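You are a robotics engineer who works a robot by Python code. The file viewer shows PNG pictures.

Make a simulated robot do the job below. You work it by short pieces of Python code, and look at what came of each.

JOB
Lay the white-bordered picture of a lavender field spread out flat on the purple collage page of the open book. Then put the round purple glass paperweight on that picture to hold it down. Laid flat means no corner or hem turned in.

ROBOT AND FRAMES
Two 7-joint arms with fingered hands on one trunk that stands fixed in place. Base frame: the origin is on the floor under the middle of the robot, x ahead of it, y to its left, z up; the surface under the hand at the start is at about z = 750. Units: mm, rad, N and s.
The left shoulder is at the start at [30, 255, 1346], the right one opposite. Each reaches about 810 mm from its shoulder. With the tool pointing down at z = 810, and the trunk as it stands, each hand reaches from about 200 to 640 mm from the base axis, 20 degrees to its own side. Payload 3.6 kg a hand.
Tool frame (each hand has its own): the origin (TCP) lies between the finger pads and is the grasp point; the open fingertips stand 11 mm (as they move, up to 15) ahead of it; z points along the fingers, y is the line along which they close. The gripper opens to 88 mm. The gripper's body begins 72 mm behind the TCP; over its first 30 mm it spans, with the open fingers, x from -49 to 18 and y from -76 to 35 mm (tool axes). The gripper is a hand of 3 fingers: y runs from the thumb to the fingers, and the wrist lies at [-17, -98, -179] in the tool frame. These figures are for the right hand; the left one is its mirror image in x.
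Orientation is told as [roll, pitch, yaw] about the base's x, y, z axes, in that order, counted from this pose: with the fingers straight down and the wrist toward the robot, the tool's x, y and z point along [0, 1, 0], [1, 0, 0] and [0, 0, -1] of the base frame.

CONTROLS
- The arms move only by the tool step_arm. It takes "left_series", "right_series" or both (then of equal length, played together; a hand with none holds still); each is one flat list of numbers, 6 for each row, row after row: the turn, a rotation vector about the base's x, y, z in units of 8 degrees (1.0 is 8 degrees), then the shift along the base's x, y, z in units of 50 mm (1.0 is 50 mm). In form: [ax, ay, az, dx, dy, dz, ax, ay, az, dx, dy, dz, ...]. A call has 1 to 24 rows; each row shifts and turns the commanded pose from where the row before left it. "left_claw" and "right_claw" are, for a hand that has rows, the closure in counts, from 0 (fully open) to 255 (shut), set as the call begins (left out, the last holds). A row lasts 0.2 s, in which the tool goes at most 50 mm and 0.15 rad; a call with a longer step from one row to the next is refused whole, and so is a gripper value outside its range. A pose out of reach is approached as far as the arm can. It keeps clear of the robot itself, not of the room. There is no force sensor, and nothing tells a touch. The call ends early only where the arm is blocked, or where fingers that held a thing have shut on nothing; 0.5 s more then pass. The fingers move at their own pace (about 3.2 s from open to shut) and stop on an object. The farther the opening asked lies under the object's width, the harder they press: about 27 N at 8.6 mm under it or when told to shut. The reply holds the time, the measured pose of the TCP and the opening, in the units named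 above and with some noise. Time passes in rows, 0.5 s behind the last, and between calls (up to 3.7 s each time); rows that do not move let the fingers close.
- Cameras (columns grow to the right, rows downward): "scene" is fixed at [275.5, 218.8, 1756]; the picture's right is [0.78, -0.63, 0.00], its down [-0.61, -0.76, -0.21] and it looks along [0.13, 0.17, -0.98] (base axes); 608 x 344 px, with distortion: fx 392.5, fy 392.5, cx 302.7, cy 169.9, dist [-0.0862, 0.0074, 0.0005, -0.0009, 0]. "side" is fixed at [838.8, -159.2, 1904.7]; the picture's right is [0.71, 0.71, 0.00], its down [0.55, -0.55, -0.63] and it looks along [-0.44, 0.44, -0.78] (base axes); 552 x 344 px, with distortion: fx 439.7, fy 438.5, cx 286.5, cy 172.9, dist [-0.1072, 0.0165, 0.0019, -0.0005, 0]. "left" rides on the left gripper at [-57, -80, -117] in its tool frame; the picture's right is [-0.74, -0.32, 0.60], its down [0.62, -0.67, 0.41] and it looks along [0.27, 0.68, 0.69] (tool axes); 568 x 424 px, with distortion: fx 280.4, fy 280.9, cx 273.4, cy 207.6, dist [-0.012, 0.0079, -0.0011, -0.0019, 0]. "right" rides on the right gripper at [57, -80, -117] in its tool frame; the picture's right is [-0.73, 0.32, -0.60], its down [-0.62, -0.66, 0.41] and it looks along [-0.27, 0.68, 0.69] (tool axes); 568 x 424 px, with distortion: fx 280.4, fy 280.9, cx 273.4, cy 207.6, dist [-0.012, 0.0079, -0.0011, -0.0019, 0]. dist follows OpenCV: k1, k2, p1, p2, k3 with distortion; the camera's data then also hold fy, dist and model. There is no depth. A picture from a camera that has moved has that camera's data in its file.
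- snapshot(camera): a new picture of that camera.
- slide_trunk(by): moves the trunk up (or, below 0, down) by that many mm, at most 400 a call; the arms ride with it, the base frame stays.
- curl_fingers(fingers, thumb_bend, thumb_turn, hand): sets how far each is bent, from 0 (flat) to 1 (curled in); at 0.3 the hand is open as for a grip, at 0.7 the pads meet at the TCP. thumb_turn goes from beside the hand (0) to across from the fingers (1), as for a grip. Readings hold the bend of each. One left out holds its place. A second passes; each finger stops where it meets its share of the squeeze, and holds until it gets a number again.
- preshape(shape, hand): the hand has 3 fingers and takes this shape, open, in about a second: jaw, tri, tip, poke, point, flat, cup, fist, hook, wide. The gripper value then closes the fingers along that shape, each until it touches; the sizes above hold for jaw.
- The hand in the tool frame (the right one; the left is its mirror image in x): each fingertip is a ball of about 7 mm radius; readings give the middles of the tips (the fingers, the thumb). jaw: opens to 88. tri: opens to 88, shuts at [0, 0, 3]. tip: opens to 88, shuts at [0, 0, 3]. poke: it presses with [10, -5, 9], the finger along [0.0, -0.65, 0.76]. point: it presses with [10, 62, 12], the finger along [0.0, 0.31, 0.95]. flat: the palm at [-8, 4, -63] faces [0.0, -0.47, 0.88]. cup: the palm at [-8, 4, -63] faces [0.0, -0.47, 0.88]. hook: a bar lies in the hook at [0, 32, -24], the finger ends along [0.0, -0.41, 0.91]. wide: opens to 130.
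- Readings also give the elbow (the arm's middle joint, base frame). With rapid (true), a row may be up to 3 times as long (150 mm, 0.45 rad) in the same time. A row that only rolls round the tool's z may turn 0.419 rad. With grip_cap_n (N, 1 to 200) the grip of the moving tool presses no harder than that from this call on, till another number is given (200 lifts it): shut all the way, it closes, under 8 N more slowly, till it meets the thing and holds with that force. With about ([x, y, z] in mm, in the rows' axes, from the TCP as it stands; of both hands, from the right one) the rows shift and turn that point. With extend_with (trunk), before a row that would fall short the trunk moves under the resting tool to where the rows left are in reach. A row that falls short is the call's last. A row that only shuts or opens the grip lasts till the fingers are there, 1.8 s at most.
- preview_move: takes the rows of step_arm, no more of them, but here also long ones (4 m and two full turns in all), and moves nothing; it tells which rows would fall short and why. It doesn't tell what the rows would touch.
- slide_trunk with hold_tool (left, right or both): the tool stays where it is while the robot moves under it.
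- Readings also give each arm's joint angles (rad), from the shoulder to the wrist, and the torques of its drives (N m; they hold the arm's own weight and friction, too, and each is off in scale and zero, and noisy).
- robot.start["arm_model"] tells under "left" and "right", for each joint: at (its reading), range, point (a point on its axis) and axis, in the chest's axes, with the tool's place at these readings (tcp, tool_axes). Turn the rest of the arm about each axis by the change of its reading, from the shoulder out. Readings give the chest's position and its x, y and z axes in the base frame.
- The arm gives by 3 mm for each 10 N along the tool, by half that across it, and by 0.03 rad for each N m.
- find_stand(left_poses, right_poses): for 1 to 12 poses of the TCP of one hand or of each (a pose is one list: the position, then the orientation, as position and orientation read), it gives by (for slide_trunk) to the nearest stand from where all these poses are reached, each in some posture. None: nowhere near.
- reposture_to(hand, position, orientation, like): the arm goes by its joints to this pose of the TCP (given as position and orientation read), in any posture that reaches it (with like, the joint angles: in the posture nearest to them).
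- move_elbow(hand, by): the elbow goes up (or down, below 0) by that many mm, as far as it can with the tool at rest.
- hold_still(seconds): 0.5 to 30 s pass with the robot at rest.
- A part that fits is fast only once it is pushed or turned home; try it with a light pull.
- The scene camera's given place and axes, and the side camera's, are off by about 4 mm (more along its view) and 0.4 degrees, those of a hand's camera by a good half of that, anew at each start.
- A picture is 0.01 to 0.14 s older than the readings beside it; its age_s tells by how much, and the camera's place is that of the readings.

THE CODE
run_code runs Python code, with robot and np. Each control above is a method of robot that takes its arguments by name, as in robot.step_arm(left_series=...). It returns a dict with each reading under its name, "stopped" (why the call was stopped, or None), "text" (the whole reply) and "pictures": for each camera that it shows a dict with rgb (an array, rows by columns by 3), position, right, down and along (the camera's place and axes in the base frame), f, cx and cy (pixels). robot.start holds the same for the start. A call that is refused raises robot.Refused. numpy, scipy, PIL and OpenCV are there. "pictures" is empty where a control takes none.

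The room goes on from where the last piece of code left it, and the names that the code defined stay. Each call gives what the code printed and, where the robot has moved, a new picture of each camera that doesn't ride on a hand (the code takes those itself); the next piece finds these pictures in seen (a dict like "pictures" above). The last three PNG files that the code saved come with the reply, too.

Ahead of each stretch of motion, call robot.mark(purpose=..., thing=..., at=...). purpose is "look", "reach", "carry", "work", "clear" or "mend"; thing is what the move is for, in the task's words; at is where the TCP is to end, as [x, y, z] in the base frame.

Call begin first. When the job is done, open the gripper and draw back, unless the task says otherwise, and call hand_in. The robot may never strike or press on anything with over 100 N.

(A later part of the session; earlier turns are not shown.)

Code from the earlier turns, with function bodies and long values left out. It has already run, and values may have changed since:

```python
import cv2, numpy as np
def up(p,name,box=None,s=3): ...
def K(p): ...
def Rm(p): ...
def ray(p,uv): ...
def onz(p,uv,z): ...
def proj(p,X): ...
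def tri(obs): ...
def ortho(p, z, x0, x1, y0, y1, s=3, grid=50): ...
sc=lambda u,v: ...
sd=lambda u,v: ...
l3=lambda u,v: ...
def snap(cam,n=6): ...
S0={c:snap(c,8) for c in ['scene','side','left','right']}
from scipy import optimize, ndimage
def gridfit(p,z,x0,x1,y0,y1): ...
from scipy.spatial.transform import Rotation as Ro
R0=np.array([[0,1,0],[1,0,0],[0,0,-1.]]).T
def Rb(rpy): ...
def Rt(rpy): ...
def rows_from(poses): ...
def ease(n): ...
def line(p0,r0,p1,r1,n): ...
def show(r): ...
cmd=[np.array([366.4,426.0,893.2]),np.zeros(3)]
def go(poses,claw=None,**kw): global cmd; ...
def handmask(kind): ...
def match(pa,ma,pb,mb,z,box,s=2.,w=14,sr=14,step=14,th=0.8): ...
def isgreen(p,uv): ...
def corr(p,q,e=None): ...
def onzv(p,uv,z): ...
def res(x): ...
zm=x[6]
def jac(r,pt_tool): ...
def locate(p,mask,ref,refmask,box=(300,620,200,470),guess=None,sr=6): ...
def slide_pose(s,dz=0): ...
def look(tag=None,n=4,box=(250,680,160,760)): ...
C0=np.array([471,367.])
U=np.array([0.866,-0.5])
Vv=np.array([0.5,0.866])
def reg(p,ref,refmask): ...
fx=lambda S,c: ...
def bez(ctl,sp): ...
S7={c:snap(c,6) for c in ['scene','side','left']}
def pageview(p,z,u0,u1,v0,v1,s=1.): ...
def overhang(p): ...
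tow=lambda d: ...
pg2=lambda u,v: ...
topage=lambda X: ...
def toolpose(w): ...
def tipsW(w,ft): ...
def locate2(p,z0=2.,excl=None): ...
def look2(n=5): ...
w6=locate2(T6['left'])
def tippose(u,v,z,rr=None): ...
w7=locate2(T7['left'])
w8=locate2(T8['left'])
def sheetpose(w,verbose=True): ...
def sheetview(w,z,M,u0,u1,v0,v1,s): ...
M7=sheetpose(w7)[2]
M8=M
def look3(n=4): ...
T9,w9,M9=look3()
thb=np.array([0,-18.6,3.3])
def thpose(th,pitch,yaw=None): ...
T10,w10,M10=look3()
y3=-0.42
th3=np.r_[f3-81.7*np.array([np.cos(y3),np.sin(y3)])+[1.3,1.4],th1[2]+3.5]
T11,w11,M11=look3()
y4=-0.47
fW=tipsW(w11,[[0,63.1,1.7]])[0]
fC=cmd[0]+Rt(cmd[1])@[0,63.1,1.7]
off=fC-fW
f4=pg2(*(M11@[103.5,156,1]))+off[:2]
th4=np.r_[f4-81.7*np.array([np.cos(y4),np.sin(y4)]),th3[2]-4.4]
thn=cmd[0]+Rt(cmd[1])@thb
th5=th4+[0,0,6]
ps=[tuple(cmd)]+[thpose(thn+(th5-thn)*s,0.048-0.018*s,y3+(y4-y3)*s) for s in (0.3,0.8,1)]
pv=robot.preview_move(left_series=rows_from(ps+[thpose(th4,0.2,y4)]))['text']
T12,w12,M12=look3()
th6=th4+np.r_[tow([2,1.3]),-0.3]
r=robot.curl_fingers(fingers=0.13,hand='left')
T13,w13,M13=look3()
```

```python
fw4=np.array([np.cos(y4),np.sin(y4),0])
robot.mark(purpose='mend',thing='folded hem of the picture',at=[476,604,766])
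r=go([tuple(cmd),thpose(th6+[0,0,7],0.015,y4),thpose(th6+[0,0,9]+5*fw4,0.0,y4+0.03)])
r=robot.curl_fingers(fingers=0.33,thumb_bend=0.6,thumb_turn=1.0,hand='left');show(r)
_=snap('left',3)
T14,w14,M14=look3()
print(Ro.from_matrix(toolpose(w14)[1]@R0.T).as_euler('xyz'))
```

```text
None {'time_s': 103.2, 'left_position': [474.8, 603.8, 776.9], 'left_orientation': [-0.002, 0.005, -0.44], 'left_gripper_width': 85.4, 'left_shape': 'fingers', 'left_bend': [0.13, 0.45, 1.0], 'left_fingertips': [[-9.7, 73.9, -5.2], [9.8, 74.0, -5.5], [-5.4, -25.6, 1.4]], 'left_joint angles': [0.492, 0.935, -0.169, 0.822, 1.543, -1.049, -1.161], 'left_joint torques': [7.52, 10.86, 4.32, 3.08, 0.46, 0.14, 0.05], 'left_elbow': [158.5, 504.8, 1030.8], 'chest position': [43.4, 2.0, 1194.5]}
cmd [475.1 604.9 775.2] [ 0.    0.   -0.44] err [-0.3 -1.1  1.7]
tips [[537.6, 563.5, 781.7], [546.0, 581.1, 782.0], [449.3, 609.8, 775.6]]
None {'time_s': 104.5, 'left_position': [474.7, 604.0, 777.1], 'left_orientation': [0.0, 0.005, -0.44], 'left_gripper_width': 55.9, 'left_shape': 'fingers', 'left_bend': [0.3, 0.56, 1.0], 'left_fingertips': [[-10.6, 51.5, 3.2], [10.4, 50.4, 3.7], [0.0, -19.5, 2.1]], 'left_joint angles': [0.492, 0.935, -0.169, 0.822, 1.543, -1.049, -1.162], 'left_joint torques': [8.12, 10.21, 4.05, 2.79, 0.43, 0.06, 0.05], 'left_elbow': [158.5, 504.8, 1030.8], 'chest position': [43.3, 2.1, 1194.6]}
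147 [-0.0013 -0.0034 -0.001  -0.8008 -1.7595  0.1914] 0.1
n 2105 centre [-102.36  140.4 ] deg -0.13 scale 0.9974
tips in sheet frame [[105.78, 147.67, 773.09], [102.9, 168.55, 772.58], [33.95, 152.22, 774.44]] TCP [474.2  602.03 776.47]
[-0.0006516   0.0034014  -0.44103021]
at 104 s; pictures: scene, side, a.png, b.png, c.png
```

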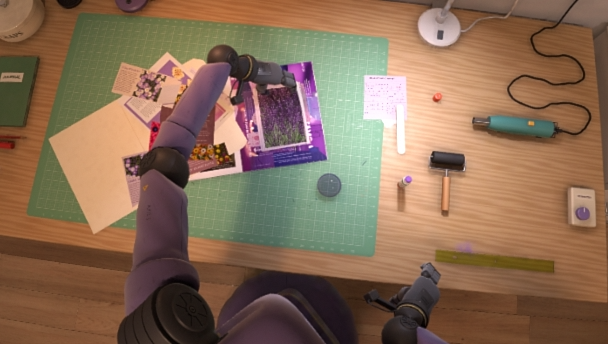

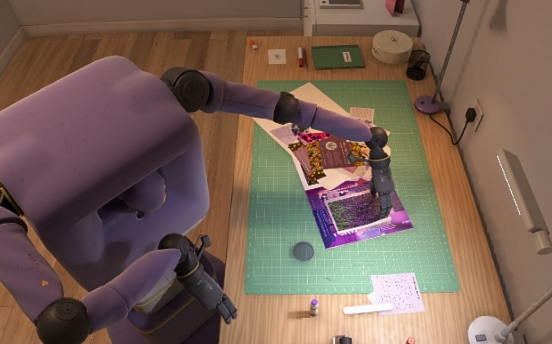

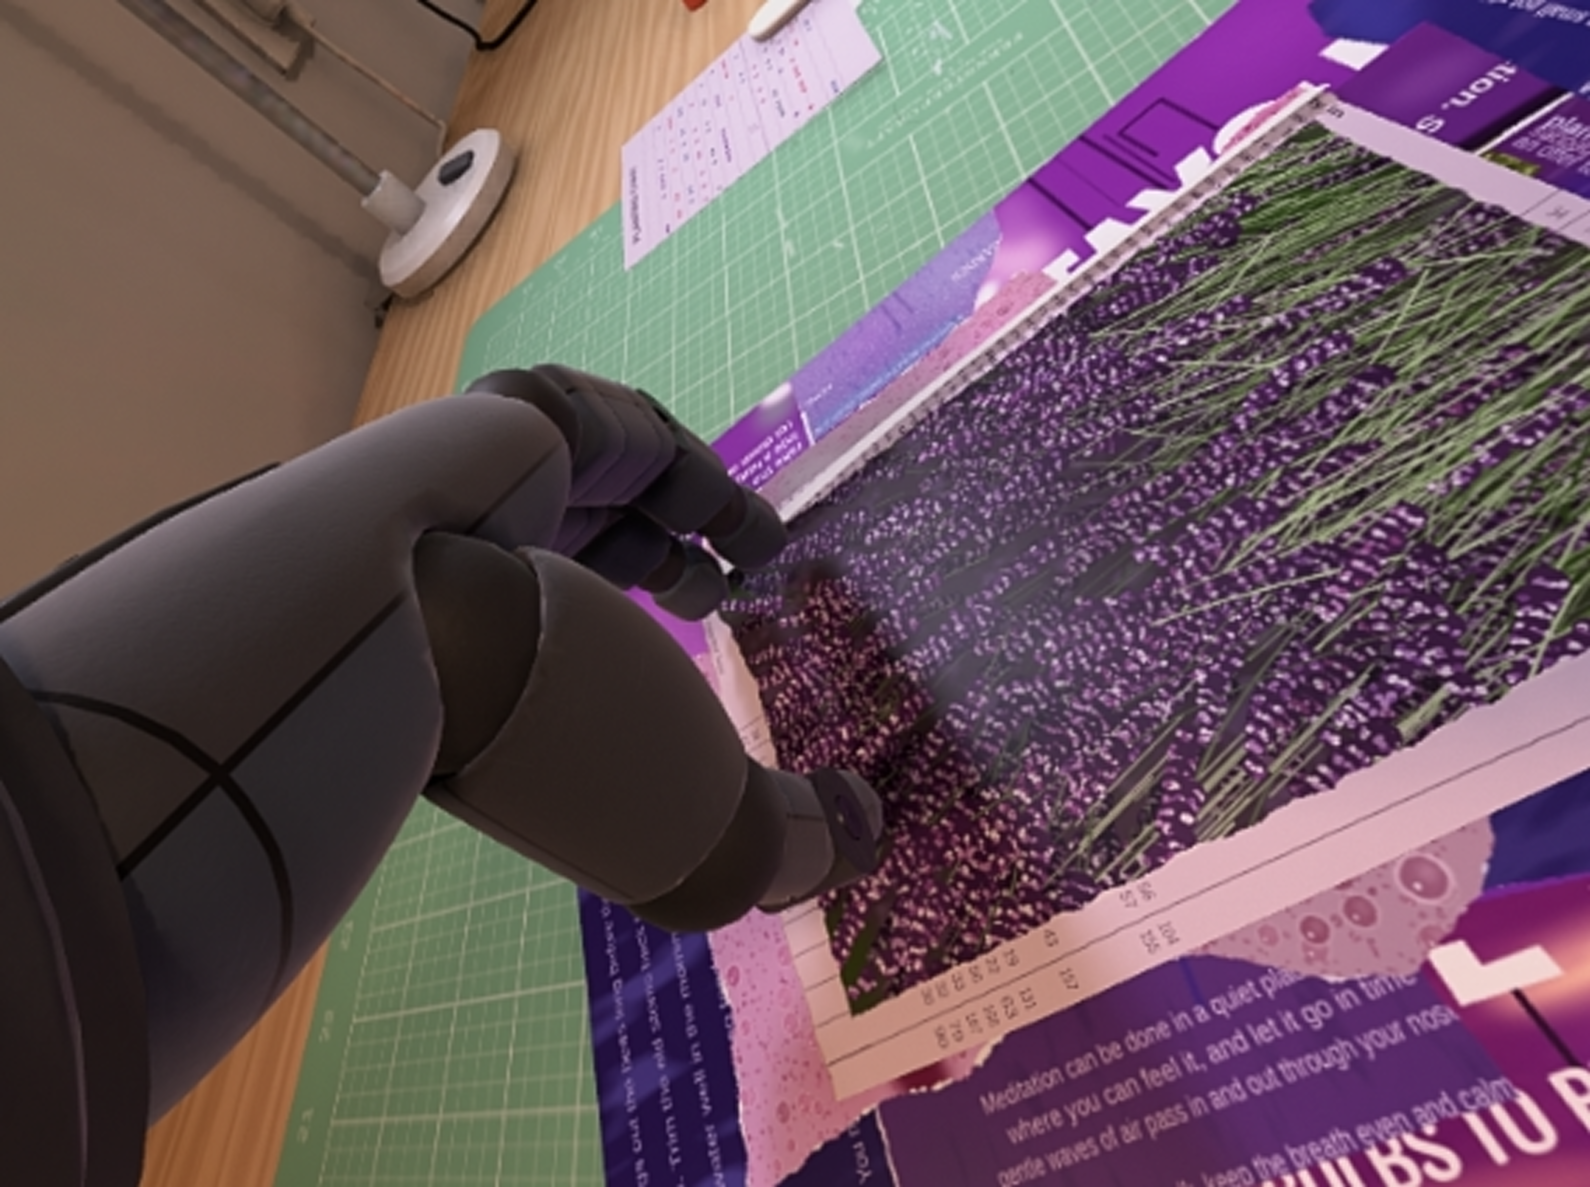

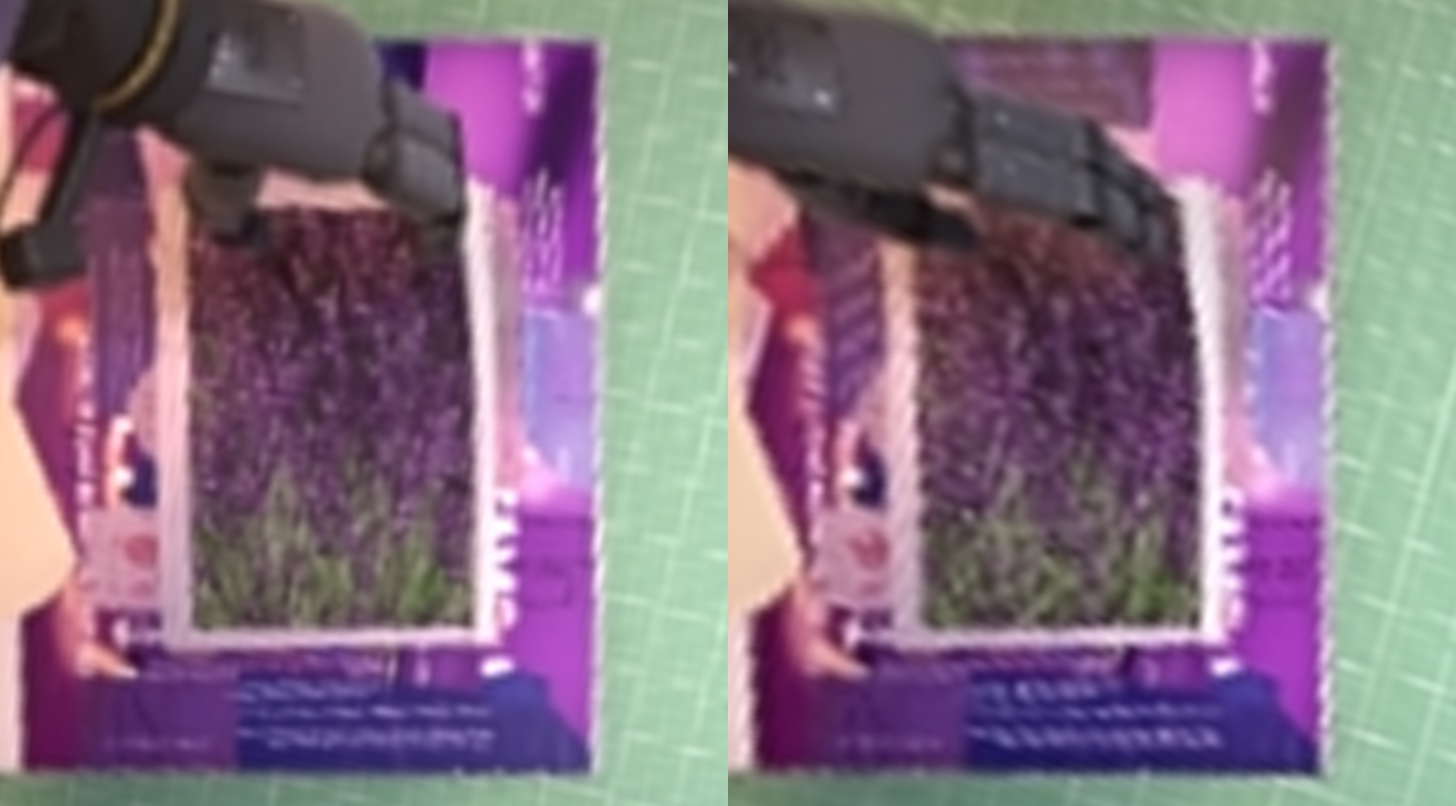

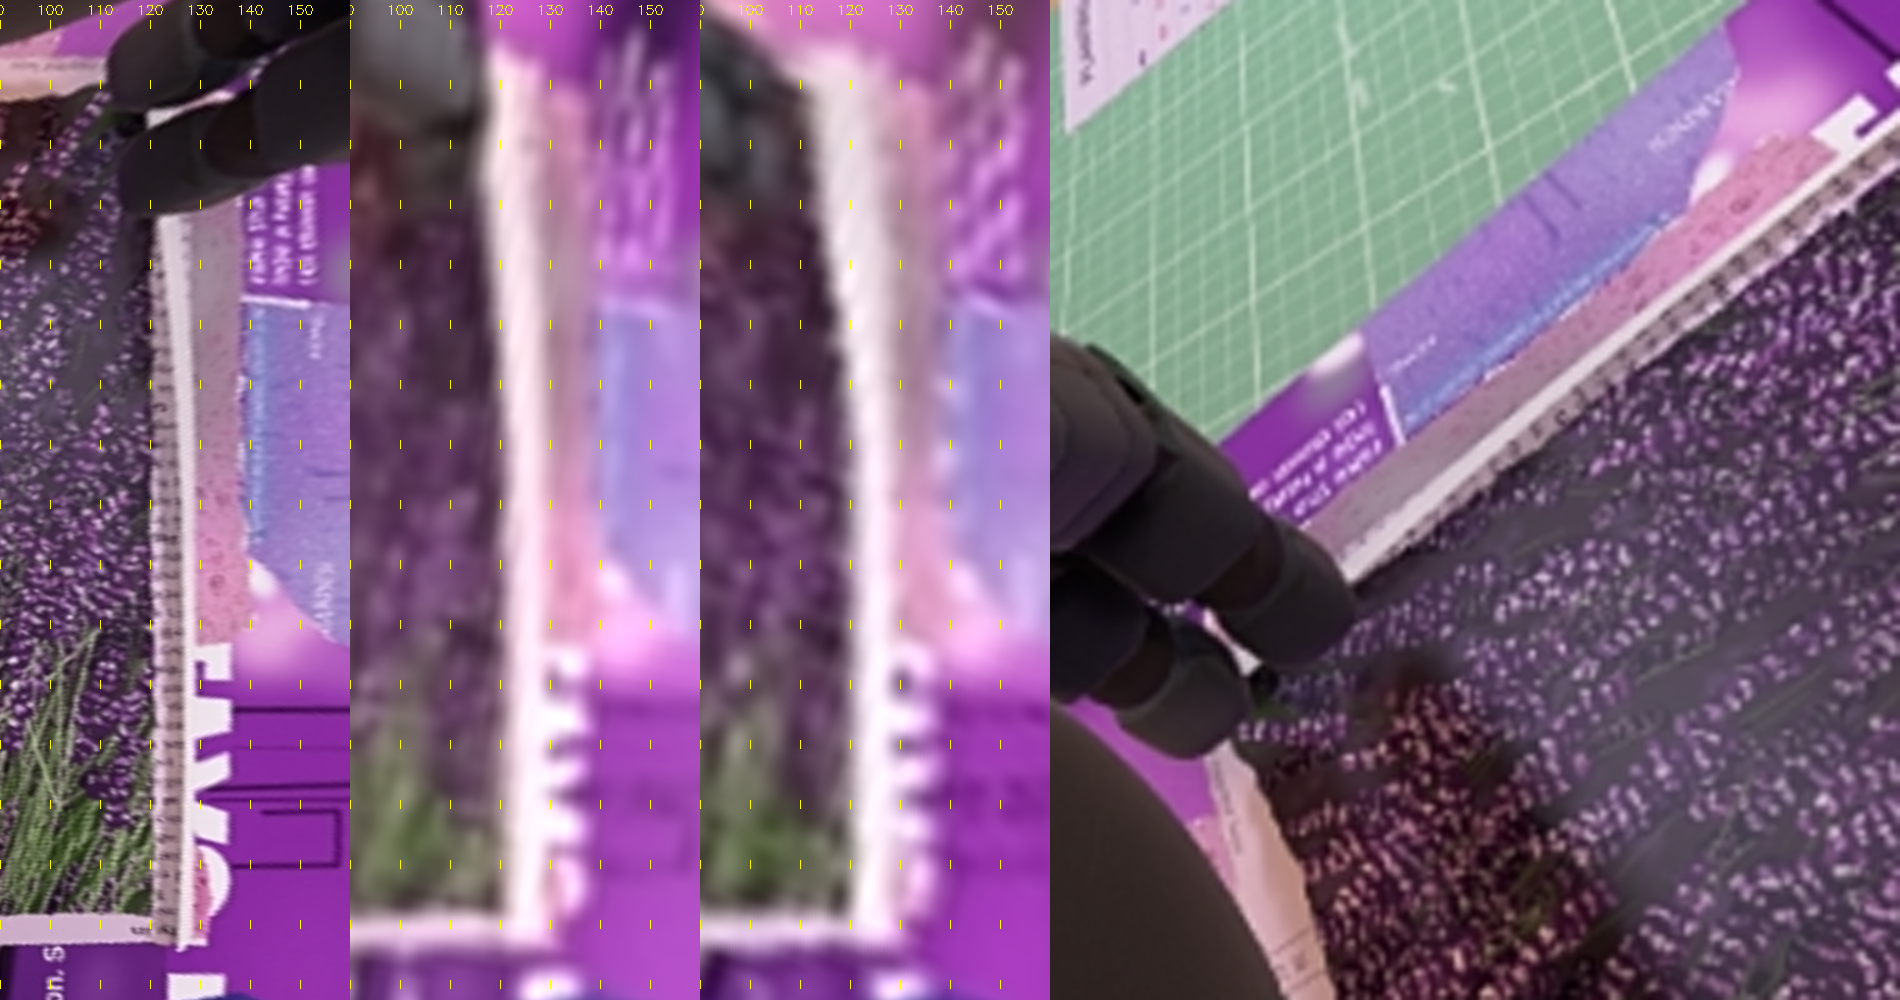

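```python
y5=-0.44;fw5=np.array([np.cos(y5),np.sin(y5),0])
thn=cmd[0]+Rt(cmd[1])@thb;th7=thn+1.5*fw5+[0,0,-9.5]
r=go([tuple(cmd),thpose(thn+[0,0,-5],0,y5),thpose(thn+[0,0,-8.5],0,y5),thpose(th7,0,y5)])
a_=snap('left',1)
r=robot.curl_fingers(fingers=0.25,thumb_bend=0.6,thumb_turn=1.0,hand='left');show(r)
b_=snap('left',1);_=snap('left',2)
T15,w15,M15=look3()
up(np.hstack([p['rgb'][90:230,220:350] for p in (a_,b_,T15['left'])]),'b.png',None,4.8)
print(Ro.from_matrix(toolpose(w15)[1]@R0.T).as_euler('xyz'));sheetpose(locate2(a_));
```

```text
None {'time_s': 105.5, 'left_position': [476.1, 603.9, 766.6], 'left_orientation': [0.0, 0.005, -0.44], 'left_gripper_width': 54.1, 'left_shape': 'fingers', 'left_bend': [0.33, 0.51, 1.0], 'left_fingertips': [[-9.5, 48.7, 3.4], [10.0, 49.2, 3.3], [-0.4, -20.0, 2.1]], 'left_joint angles': [0.517, 0.913, -0.176, 0.775, 1.536, -1.044, -1.196], 'left_joint torques': [7.9, 8.86, 3.01, 2.74, 0.35, 0.05, 0.07], 'left_elbow': [163.0, 498.7, 1027.9], 'chest position': [43.0, 1.9, 1194.6]}
cmd [476.5 604.3 765.7] [ 0.    0.   -0.44] err [-0.4 -0.4  0.9]
tips [[516.1, 574.6, 763.0], [524.9, 592.0, 763.1], [457.8, 612.1, 764.6]]
None {'time_s': 106.8, 'left_position': [476.7, 603.8, 766.4], 'left_orientation': [-0.002, 0.004, -0.442], 'left_gripper_width': 57.6, 'left_shape': 'fingers', 'left_bend': [0.25, 0.61, 1.0], 'left_fingertips': [[-9.5, 57.7, 2.0], [9.7, 57.8, 1.9], [0.2, -14.1, 1.0]], 'left_joint angles': [0.515, 0.913, -0.176, 0.775, 1.536, -1.042, -1.196], 'left_joint torques': [7.88, 10.05, 3.85, 2.73, 0.43, 0.11, 0.03], 'left_elbow': [162.6, 496.7, 1025.9], 'chest position': [43.3, 2.0, 1194.6]}
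93 [-0.0013 -0.0007 -0.0001 -1.1369 -2.1614  1.3869] 0.11
n 2061 centre [-98.67 138.24] deg -2.74 scale 0.9984
tips in sheet frame [[107.04, 152.89, 764.42], [104.65, 171.97, 764.48], [34.48, 153.23, 765.76]] TCP [475.54 600.81 766.69]
[-0.00185657  0.00493186 -0.44178828]
122 [-0.0009 -0.0025 -0.0014 -0.905  -1.5657  1.7185] 0.09
n 2016 centre [-102.2   140.46] deg -0.29 scale 0.9973
at 107 s; pictures: scene, side, a.png, c.png, b.png
```

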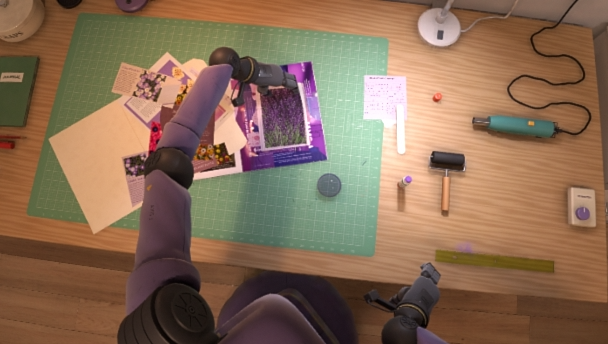

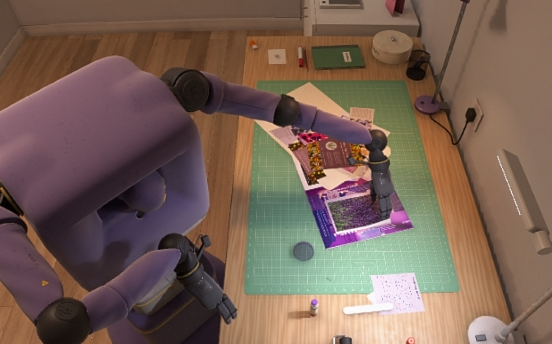

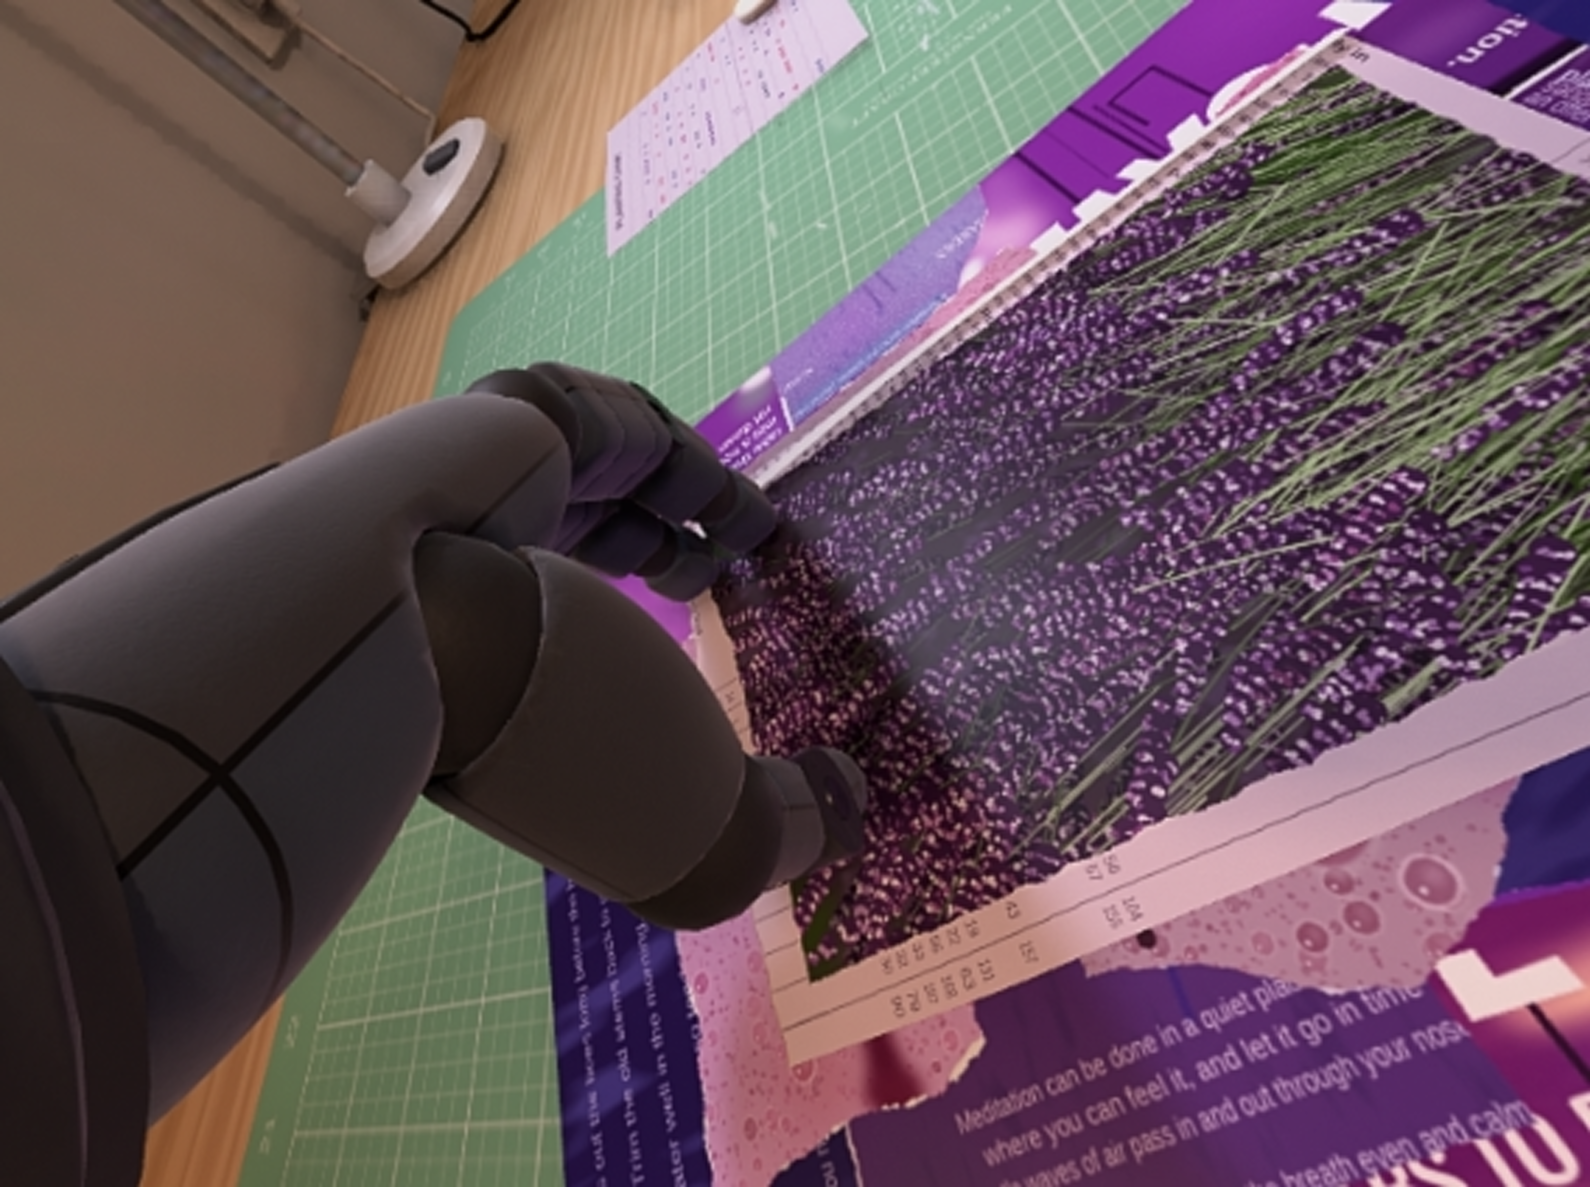

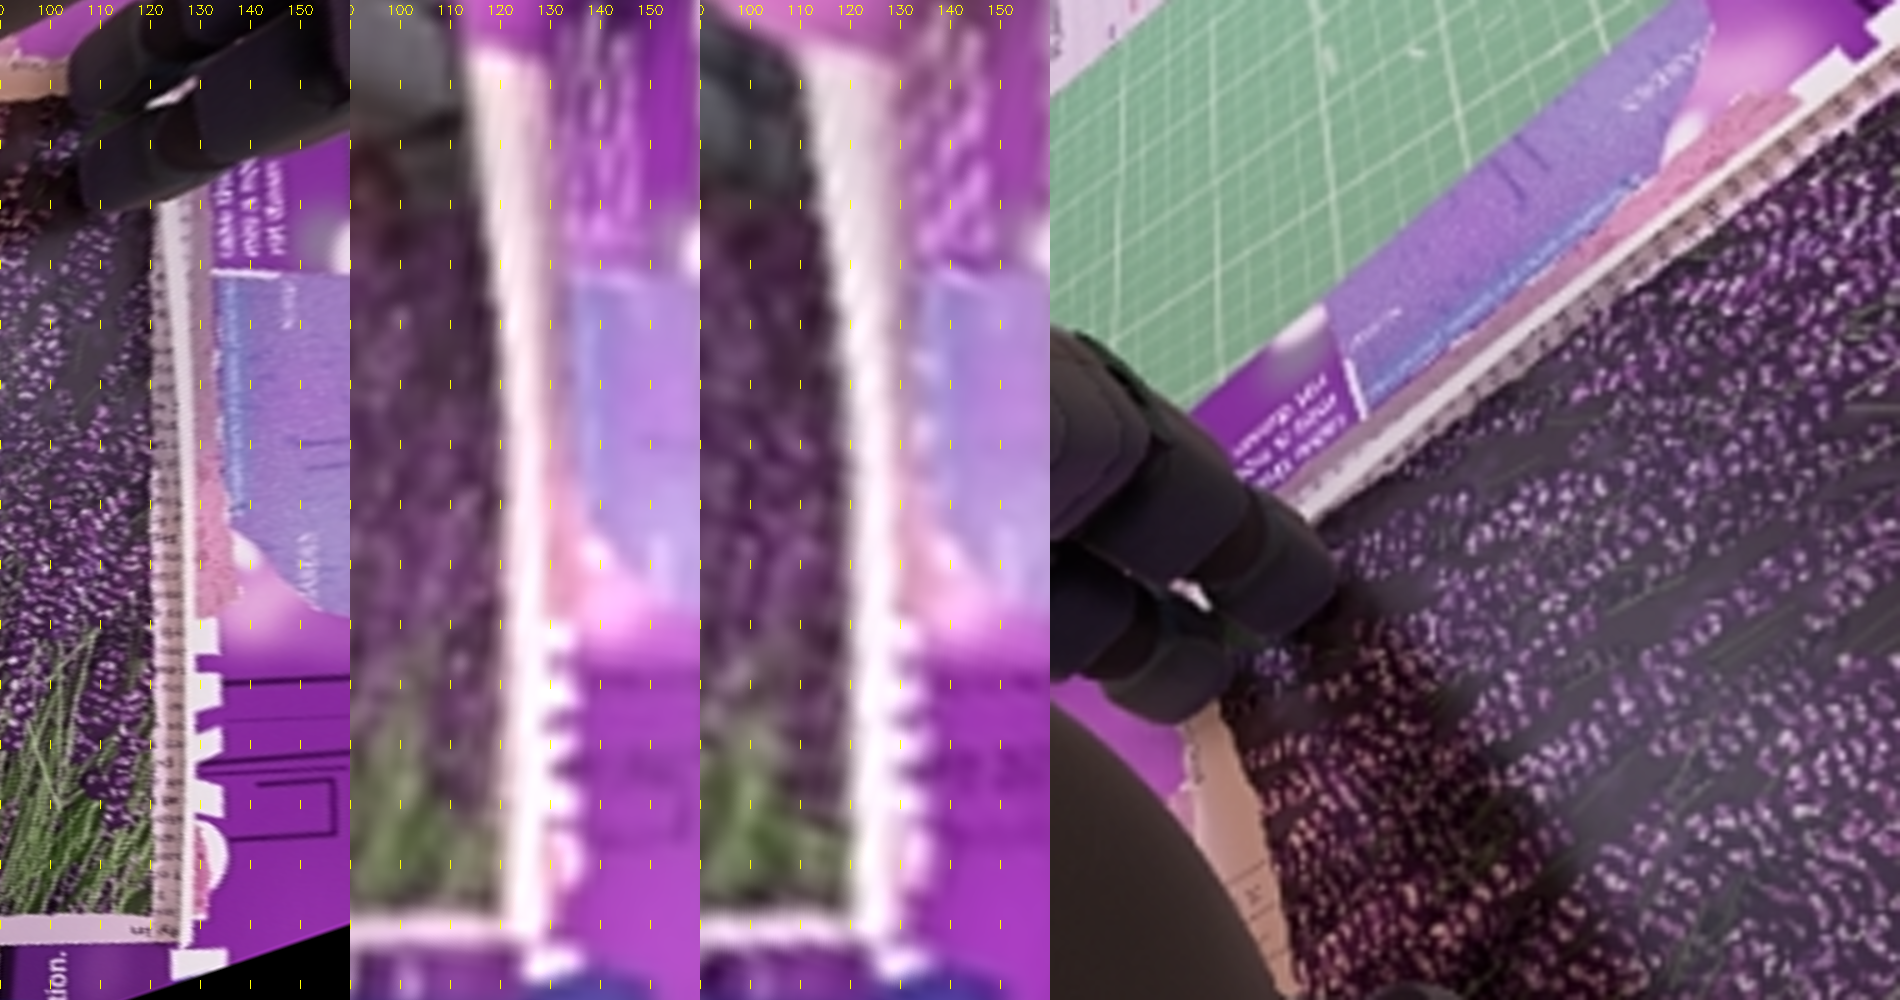

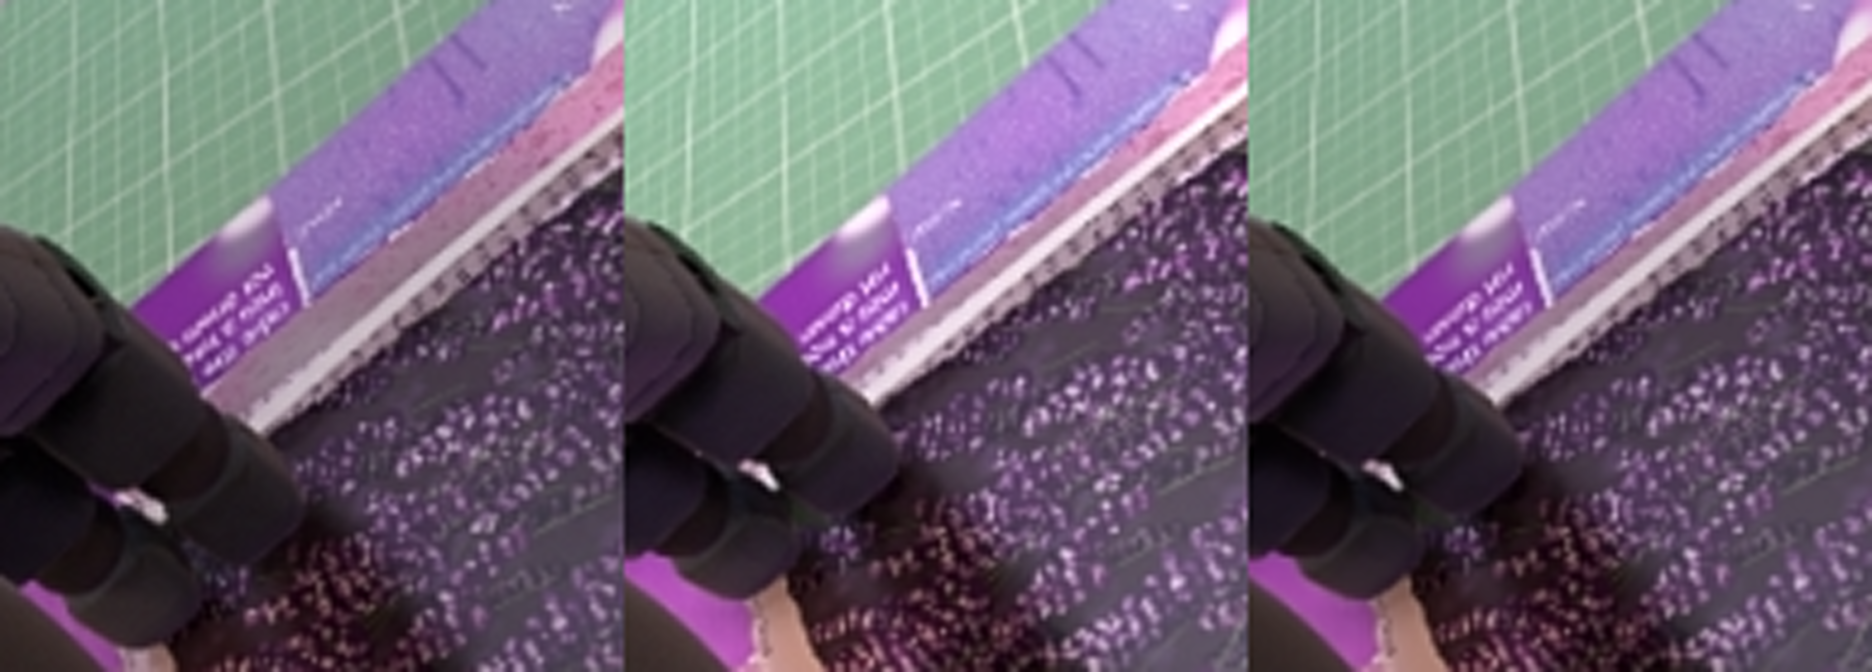

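```python
r=go([tuple(cmd),thpose(th7+[0,0,-0.3],-0.02,y5),thpose(th7+[0,0,-0.6],-0.04,y5)])
T16,w16,M16=look3()
up(np.hstack([p['rgb'][70:230,220:400] for p in (T15['left'],T16['left'])]),'b.png',None,5.2)
print(Ro.from_matrix(toolpose(w16)[1]@R0.T).as_euler('xyz'))
```

```text
None {'time_s': 107.7, 'left_position': [476.5, 602.4, 767.1], 'left_orientation': [0.0, -0.042, -0.441], 'left_gripper_width': 57.5, 'left_shape': 'fingers', 'left_bend': [0.25, 0.6, 1.0], 'left_fingertips': [[-9.5, 57.7, 2.0], [9.7, 57.8, 1.9], [-1.7, -14.1, 1.6]], 'left_joint angles': [0.487, 0.908, -0.136, 0.775, 1.578, -1.031, -1.241], 'left_joint torques': [7.95, 9.75, 3.49, 2.46, 0.48, 0.02, 0.01], 'left_elbow': [162.0, 500.9, 1023.6], 'chest position': [43.3, 2.1, 1194.6]}
cmd [476.4 604.3 765.8] [ 0.   -0.04 -0.44] err [ 0.1 -1.9  1.3]
tips [[524.7, 569.2, 767.5], [532.9, 586.5, 767.6], [463.1, 606.8, 764.9]]
120 [-0.0005 -0.002  -0.0016  0.6401 -1.9135  0.7398] 0.1
n 1896 centre [-98.12 136.13] deg -2.35 scale 0.9985
tips in sheet frame [[106.66, 155.36, 767.5], [104.39, 174.45, 767.64], [34.39, 154.24, 764.91]] TCP [475.69 601.43 767.1 ]
[ 0.00194988 -0.04196105 -0.44094579]
at 108 s; pictures: scene, side, a.png, c.png, b.png
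```

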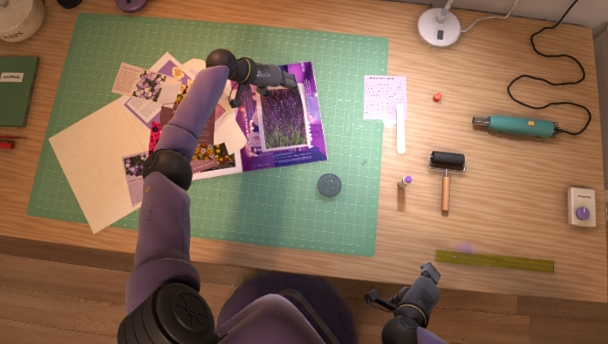

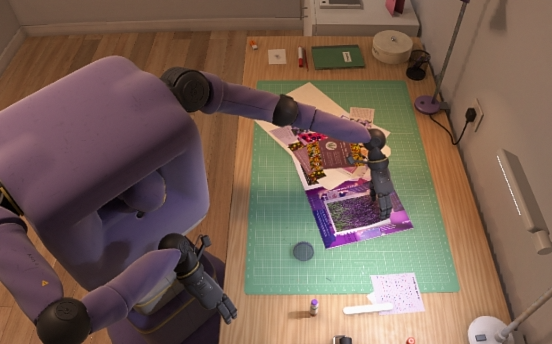

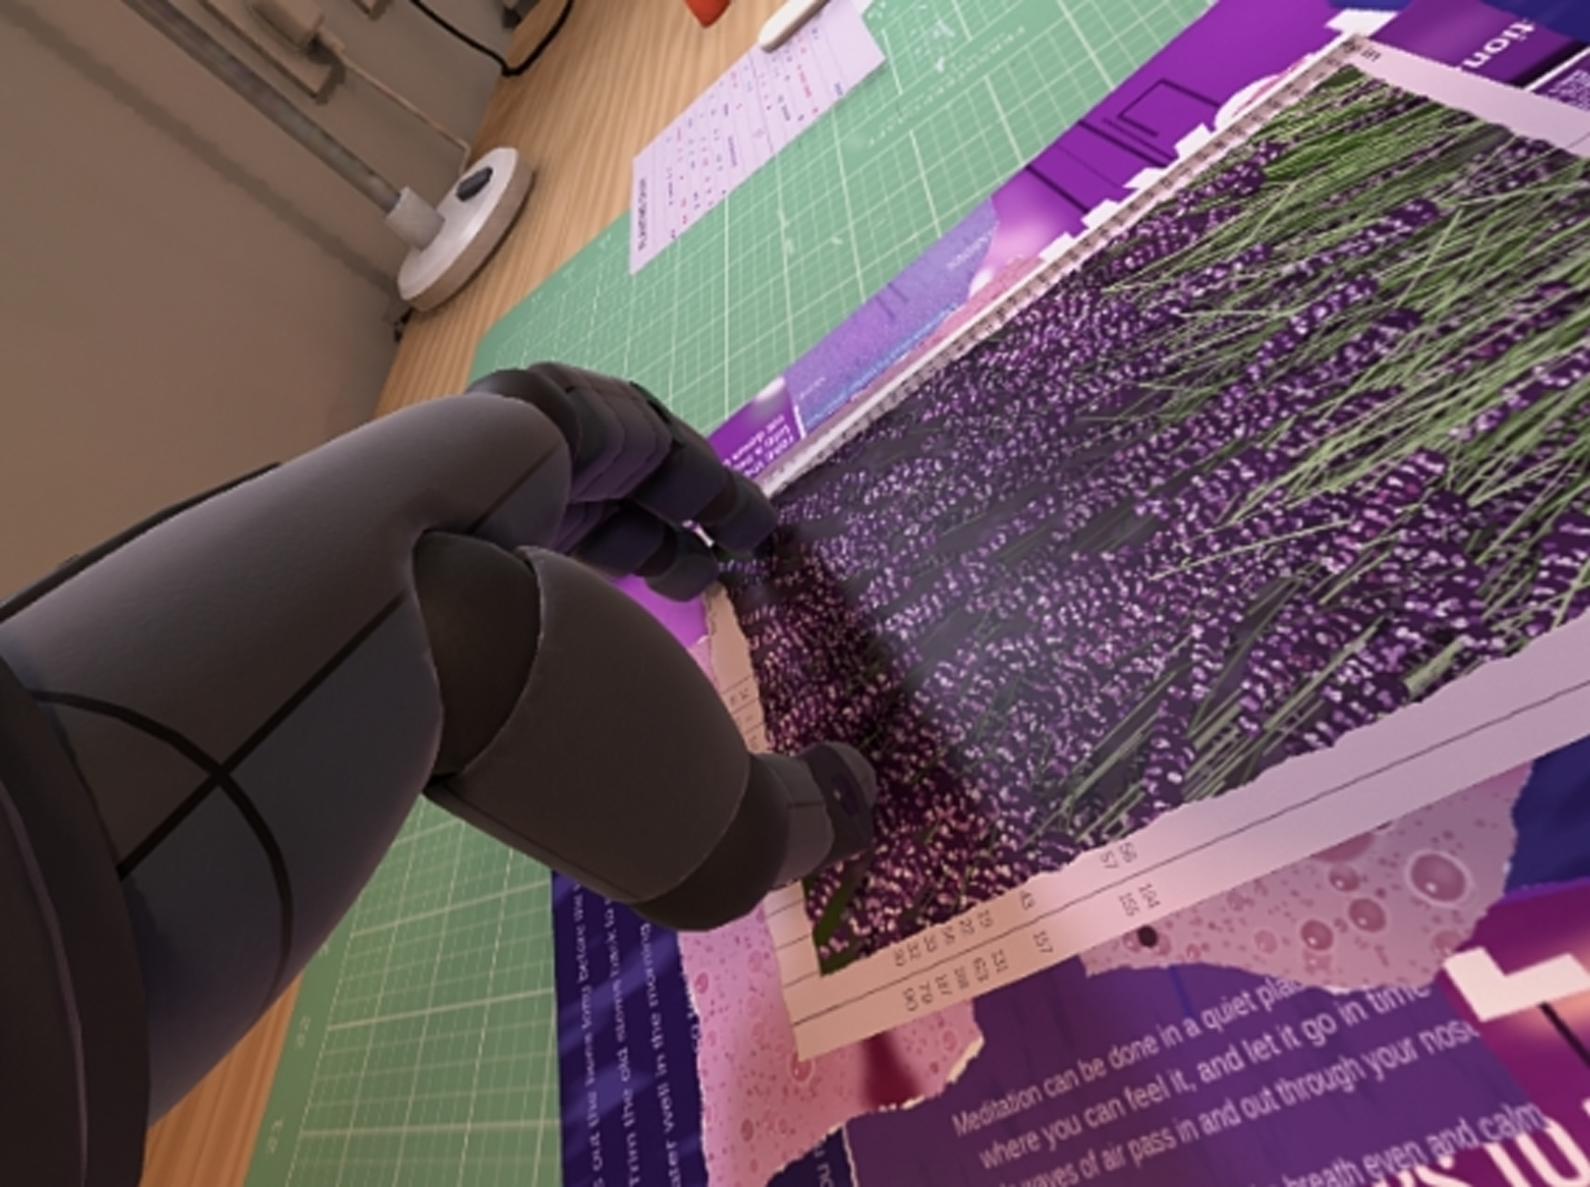

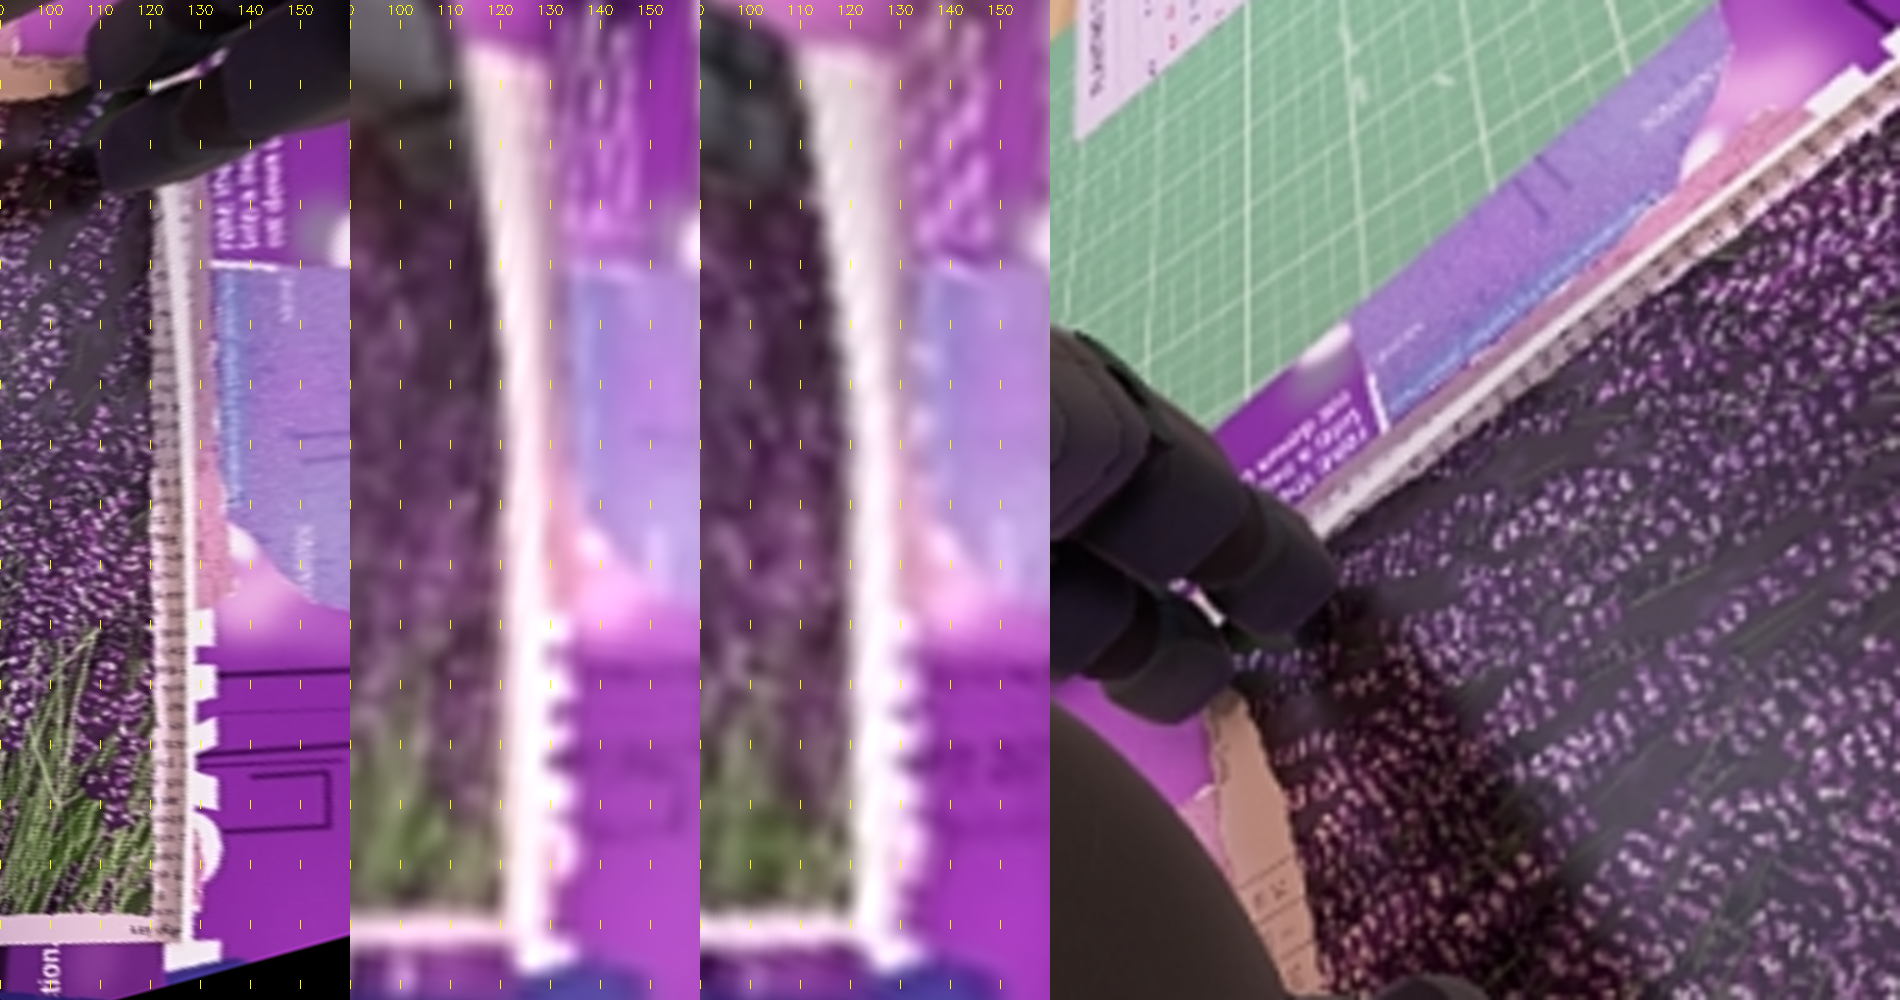

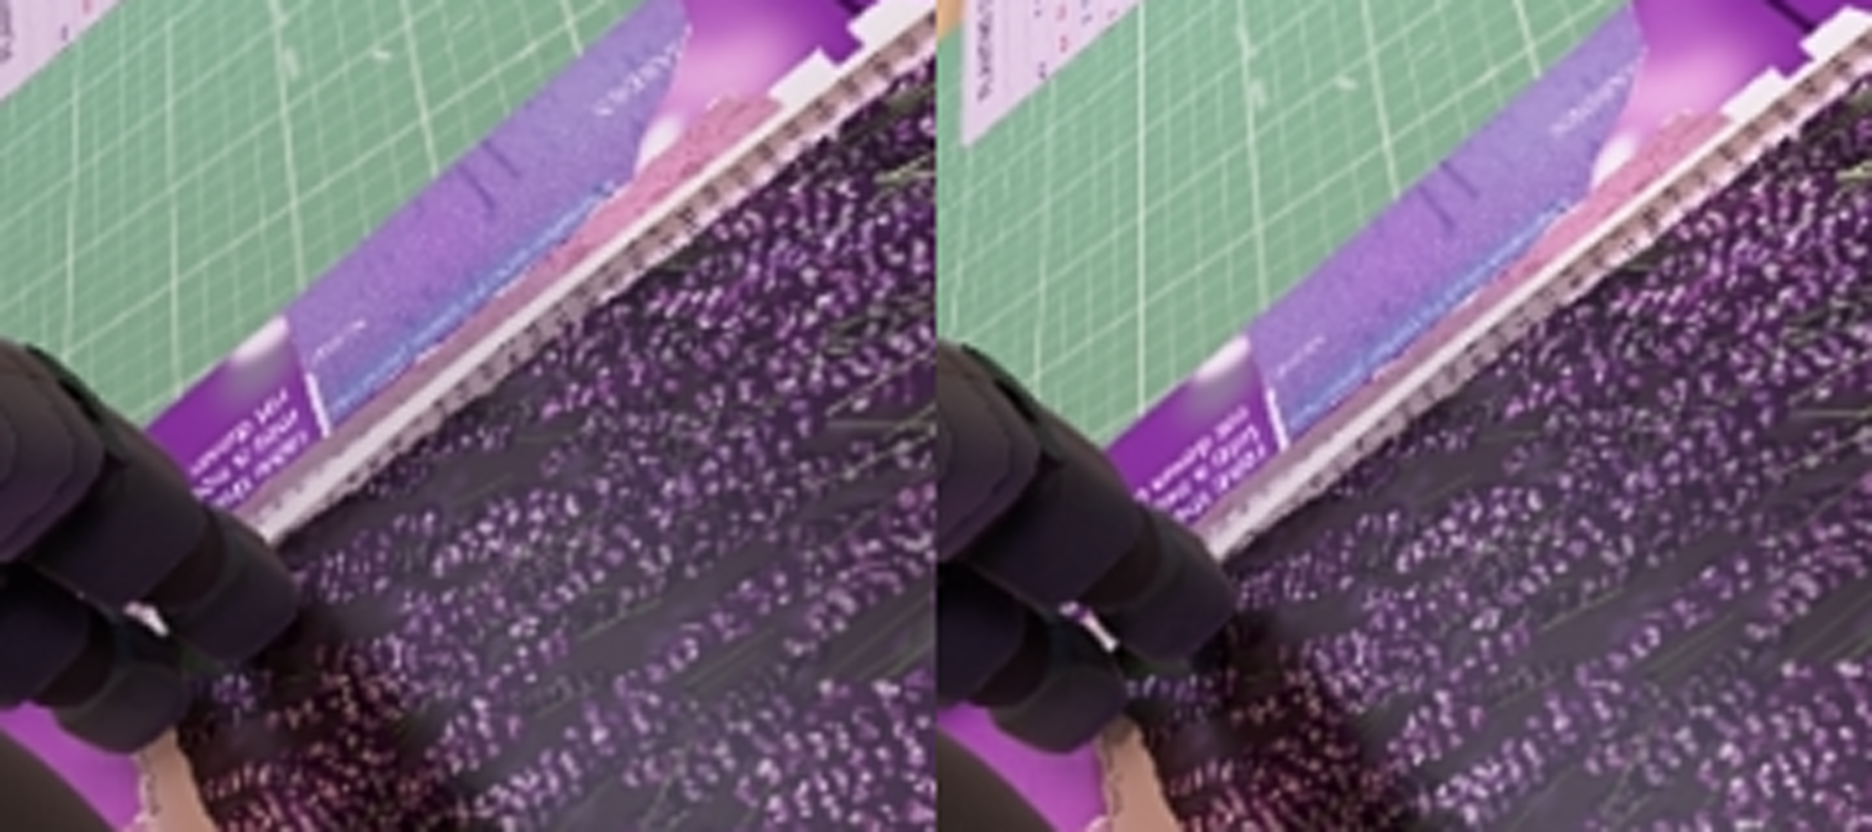

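```python
def flapprof(w,M,v0,v1):
    us=np.arange(116,136,0.1);vs=np.arange(v0,v1,0.3)
    VV,UU=np.meshgrid(vs,us,indexing='ij');Q=np.c_[UU.ravel(),VV.ravel()]@M[:,:2].T+M[:,2]
    XY=C0+Q[:,:1]*U+Q[:,1:]*Vv
    uv=proj(w,np.c_[XY,np.full(len(XY),zm+3.8)]).reshape(UU.shape+(2,)).astype(np.float32)
    g=cv2.remap(w['rgb'],uv[...,0],uv[...,1],cv2.INTER_CUBIC)[...,1].astype(float).mean(0)
    return us,g
def flapang(w,M):
    cam=topage(w['position']);cs=cv2.invertAffineTransform(M)@[cam[0],cam[1],1];k=(126-cs[0])/(cam[2]-zm-3.8);o=[]
    for (v0,v1,wd) in ((15,45,6.0),(50,75,5.9),(100,108,8.0),(120,126,10.0),(134,139,11.5)):
        us,g=flapprof(w,M,v0,v1);d=np.gradient(ndimage.gaussian_filter1d(g,2));pk=np.argmax(g*(us>122.3)*(us<129.5))
        sel=(us<us[pk])&(us>us[pk]-3.2);e=us[np.argmax(d*sel)]
        t=np.radians(np.linspace(0,60,601));o.append((round(float(e),1),round(float(np.degrees(t[np.argmin(abs(128.3-wd*np.cos(t)+k*wd*np.sin(t)-e))])))))
    return round(k,2),o
M6=sheetpose(w6,False)[2]
for n,(w,M_) in dict(T6=(w6,M6),T7=(w7,M7),T8=(w8,M8),T9=(w9,M9),T10=(w10,M10),T11=(w11,M11),T12=(w12,M12),T13=(w13,M13),T14=(w14,M14),T15=(w15,M15),T16=(w16,M16)).items(): print(n,flapang(w,M_))
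wa=locate2(a_);print('a',flapang(wa,sheetpose(wa,False)[2]))
g=lambda im:(255*(im/255.)**0.5).astype(np.uint8)
up(g(np.hstack([S0['left']['rgb'][150:235,200:295],S7['left']['rgb'][150:235,200:295]])),'a.png',None,9)
up(g(np.hstack([T['left']['rgb'][150:225,205:290] for T in (T13,T15,T16)])),'b.png',None,7.4)
```

```text
T6 (np.float64(1.15), [(126.8, 32), (126.9, 32), (126.0, 30), (121.8, 16), (128.3, 41)])
T7 (np.float64(1.01), [(126.3, 31), (126.5, 32), (125.1, 28), (128.8, 47), (123.6, 28)])
T8 (np.float64(0.94), [(126.2, 32), (126.2, 32), (125.0, 29), (123.9, 28), (128.6, 48)])
T9 (np.float64(1.13), [(126.7, 31), (126.7, 31), (128.2, 41), (124.7, 28), (129.4, 45)])
T10 (np.float64(1.16), [(126.7, 31), (126.9, 32), (116.0, 0), (125.0, 28), (128.8, 42)])
T11 (np.float64(1.26), [(127.1, 31), (127.1, 31), (126.0, 28), (124.9, 26), (123.6, 24)])
T12 (np.float64(1.14), [(126.7, 31), (126.8, 32), (125.7, 29), (124.5, 27), (123.1, 24)])
T13 (np.float64(1.16), [(126.7, 31), (126.7, 30), (125.6, 28), (124.3, 26), (123.1, 24)])
T14 (np.float64(1.07), [(126.5, 31), (126.6, 32), (125.4, 29), (124.1, 26), (122.6, 23)])
T15 (np.float64(1.17), [(126.8, 31), (126.8, 31), (125.6, 28), (124.4, 26), (123.1, 24)])
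T16 (np.float64(1.25), [(127.0, 31), (127.0, 31), (125.9, 28), (124.7, 26), (123.6, 24)])
122 [-0.0009 -0.0025 -0.0014 -0.905  -1.5657  1.7185] 0.09
a (np.float64(1.13), [(126.7, 31), (126.8, 32), (125.6, 29), (124.3, 26), (123.0, 24)])
at 108 s; pictures: a.png, b.png
```

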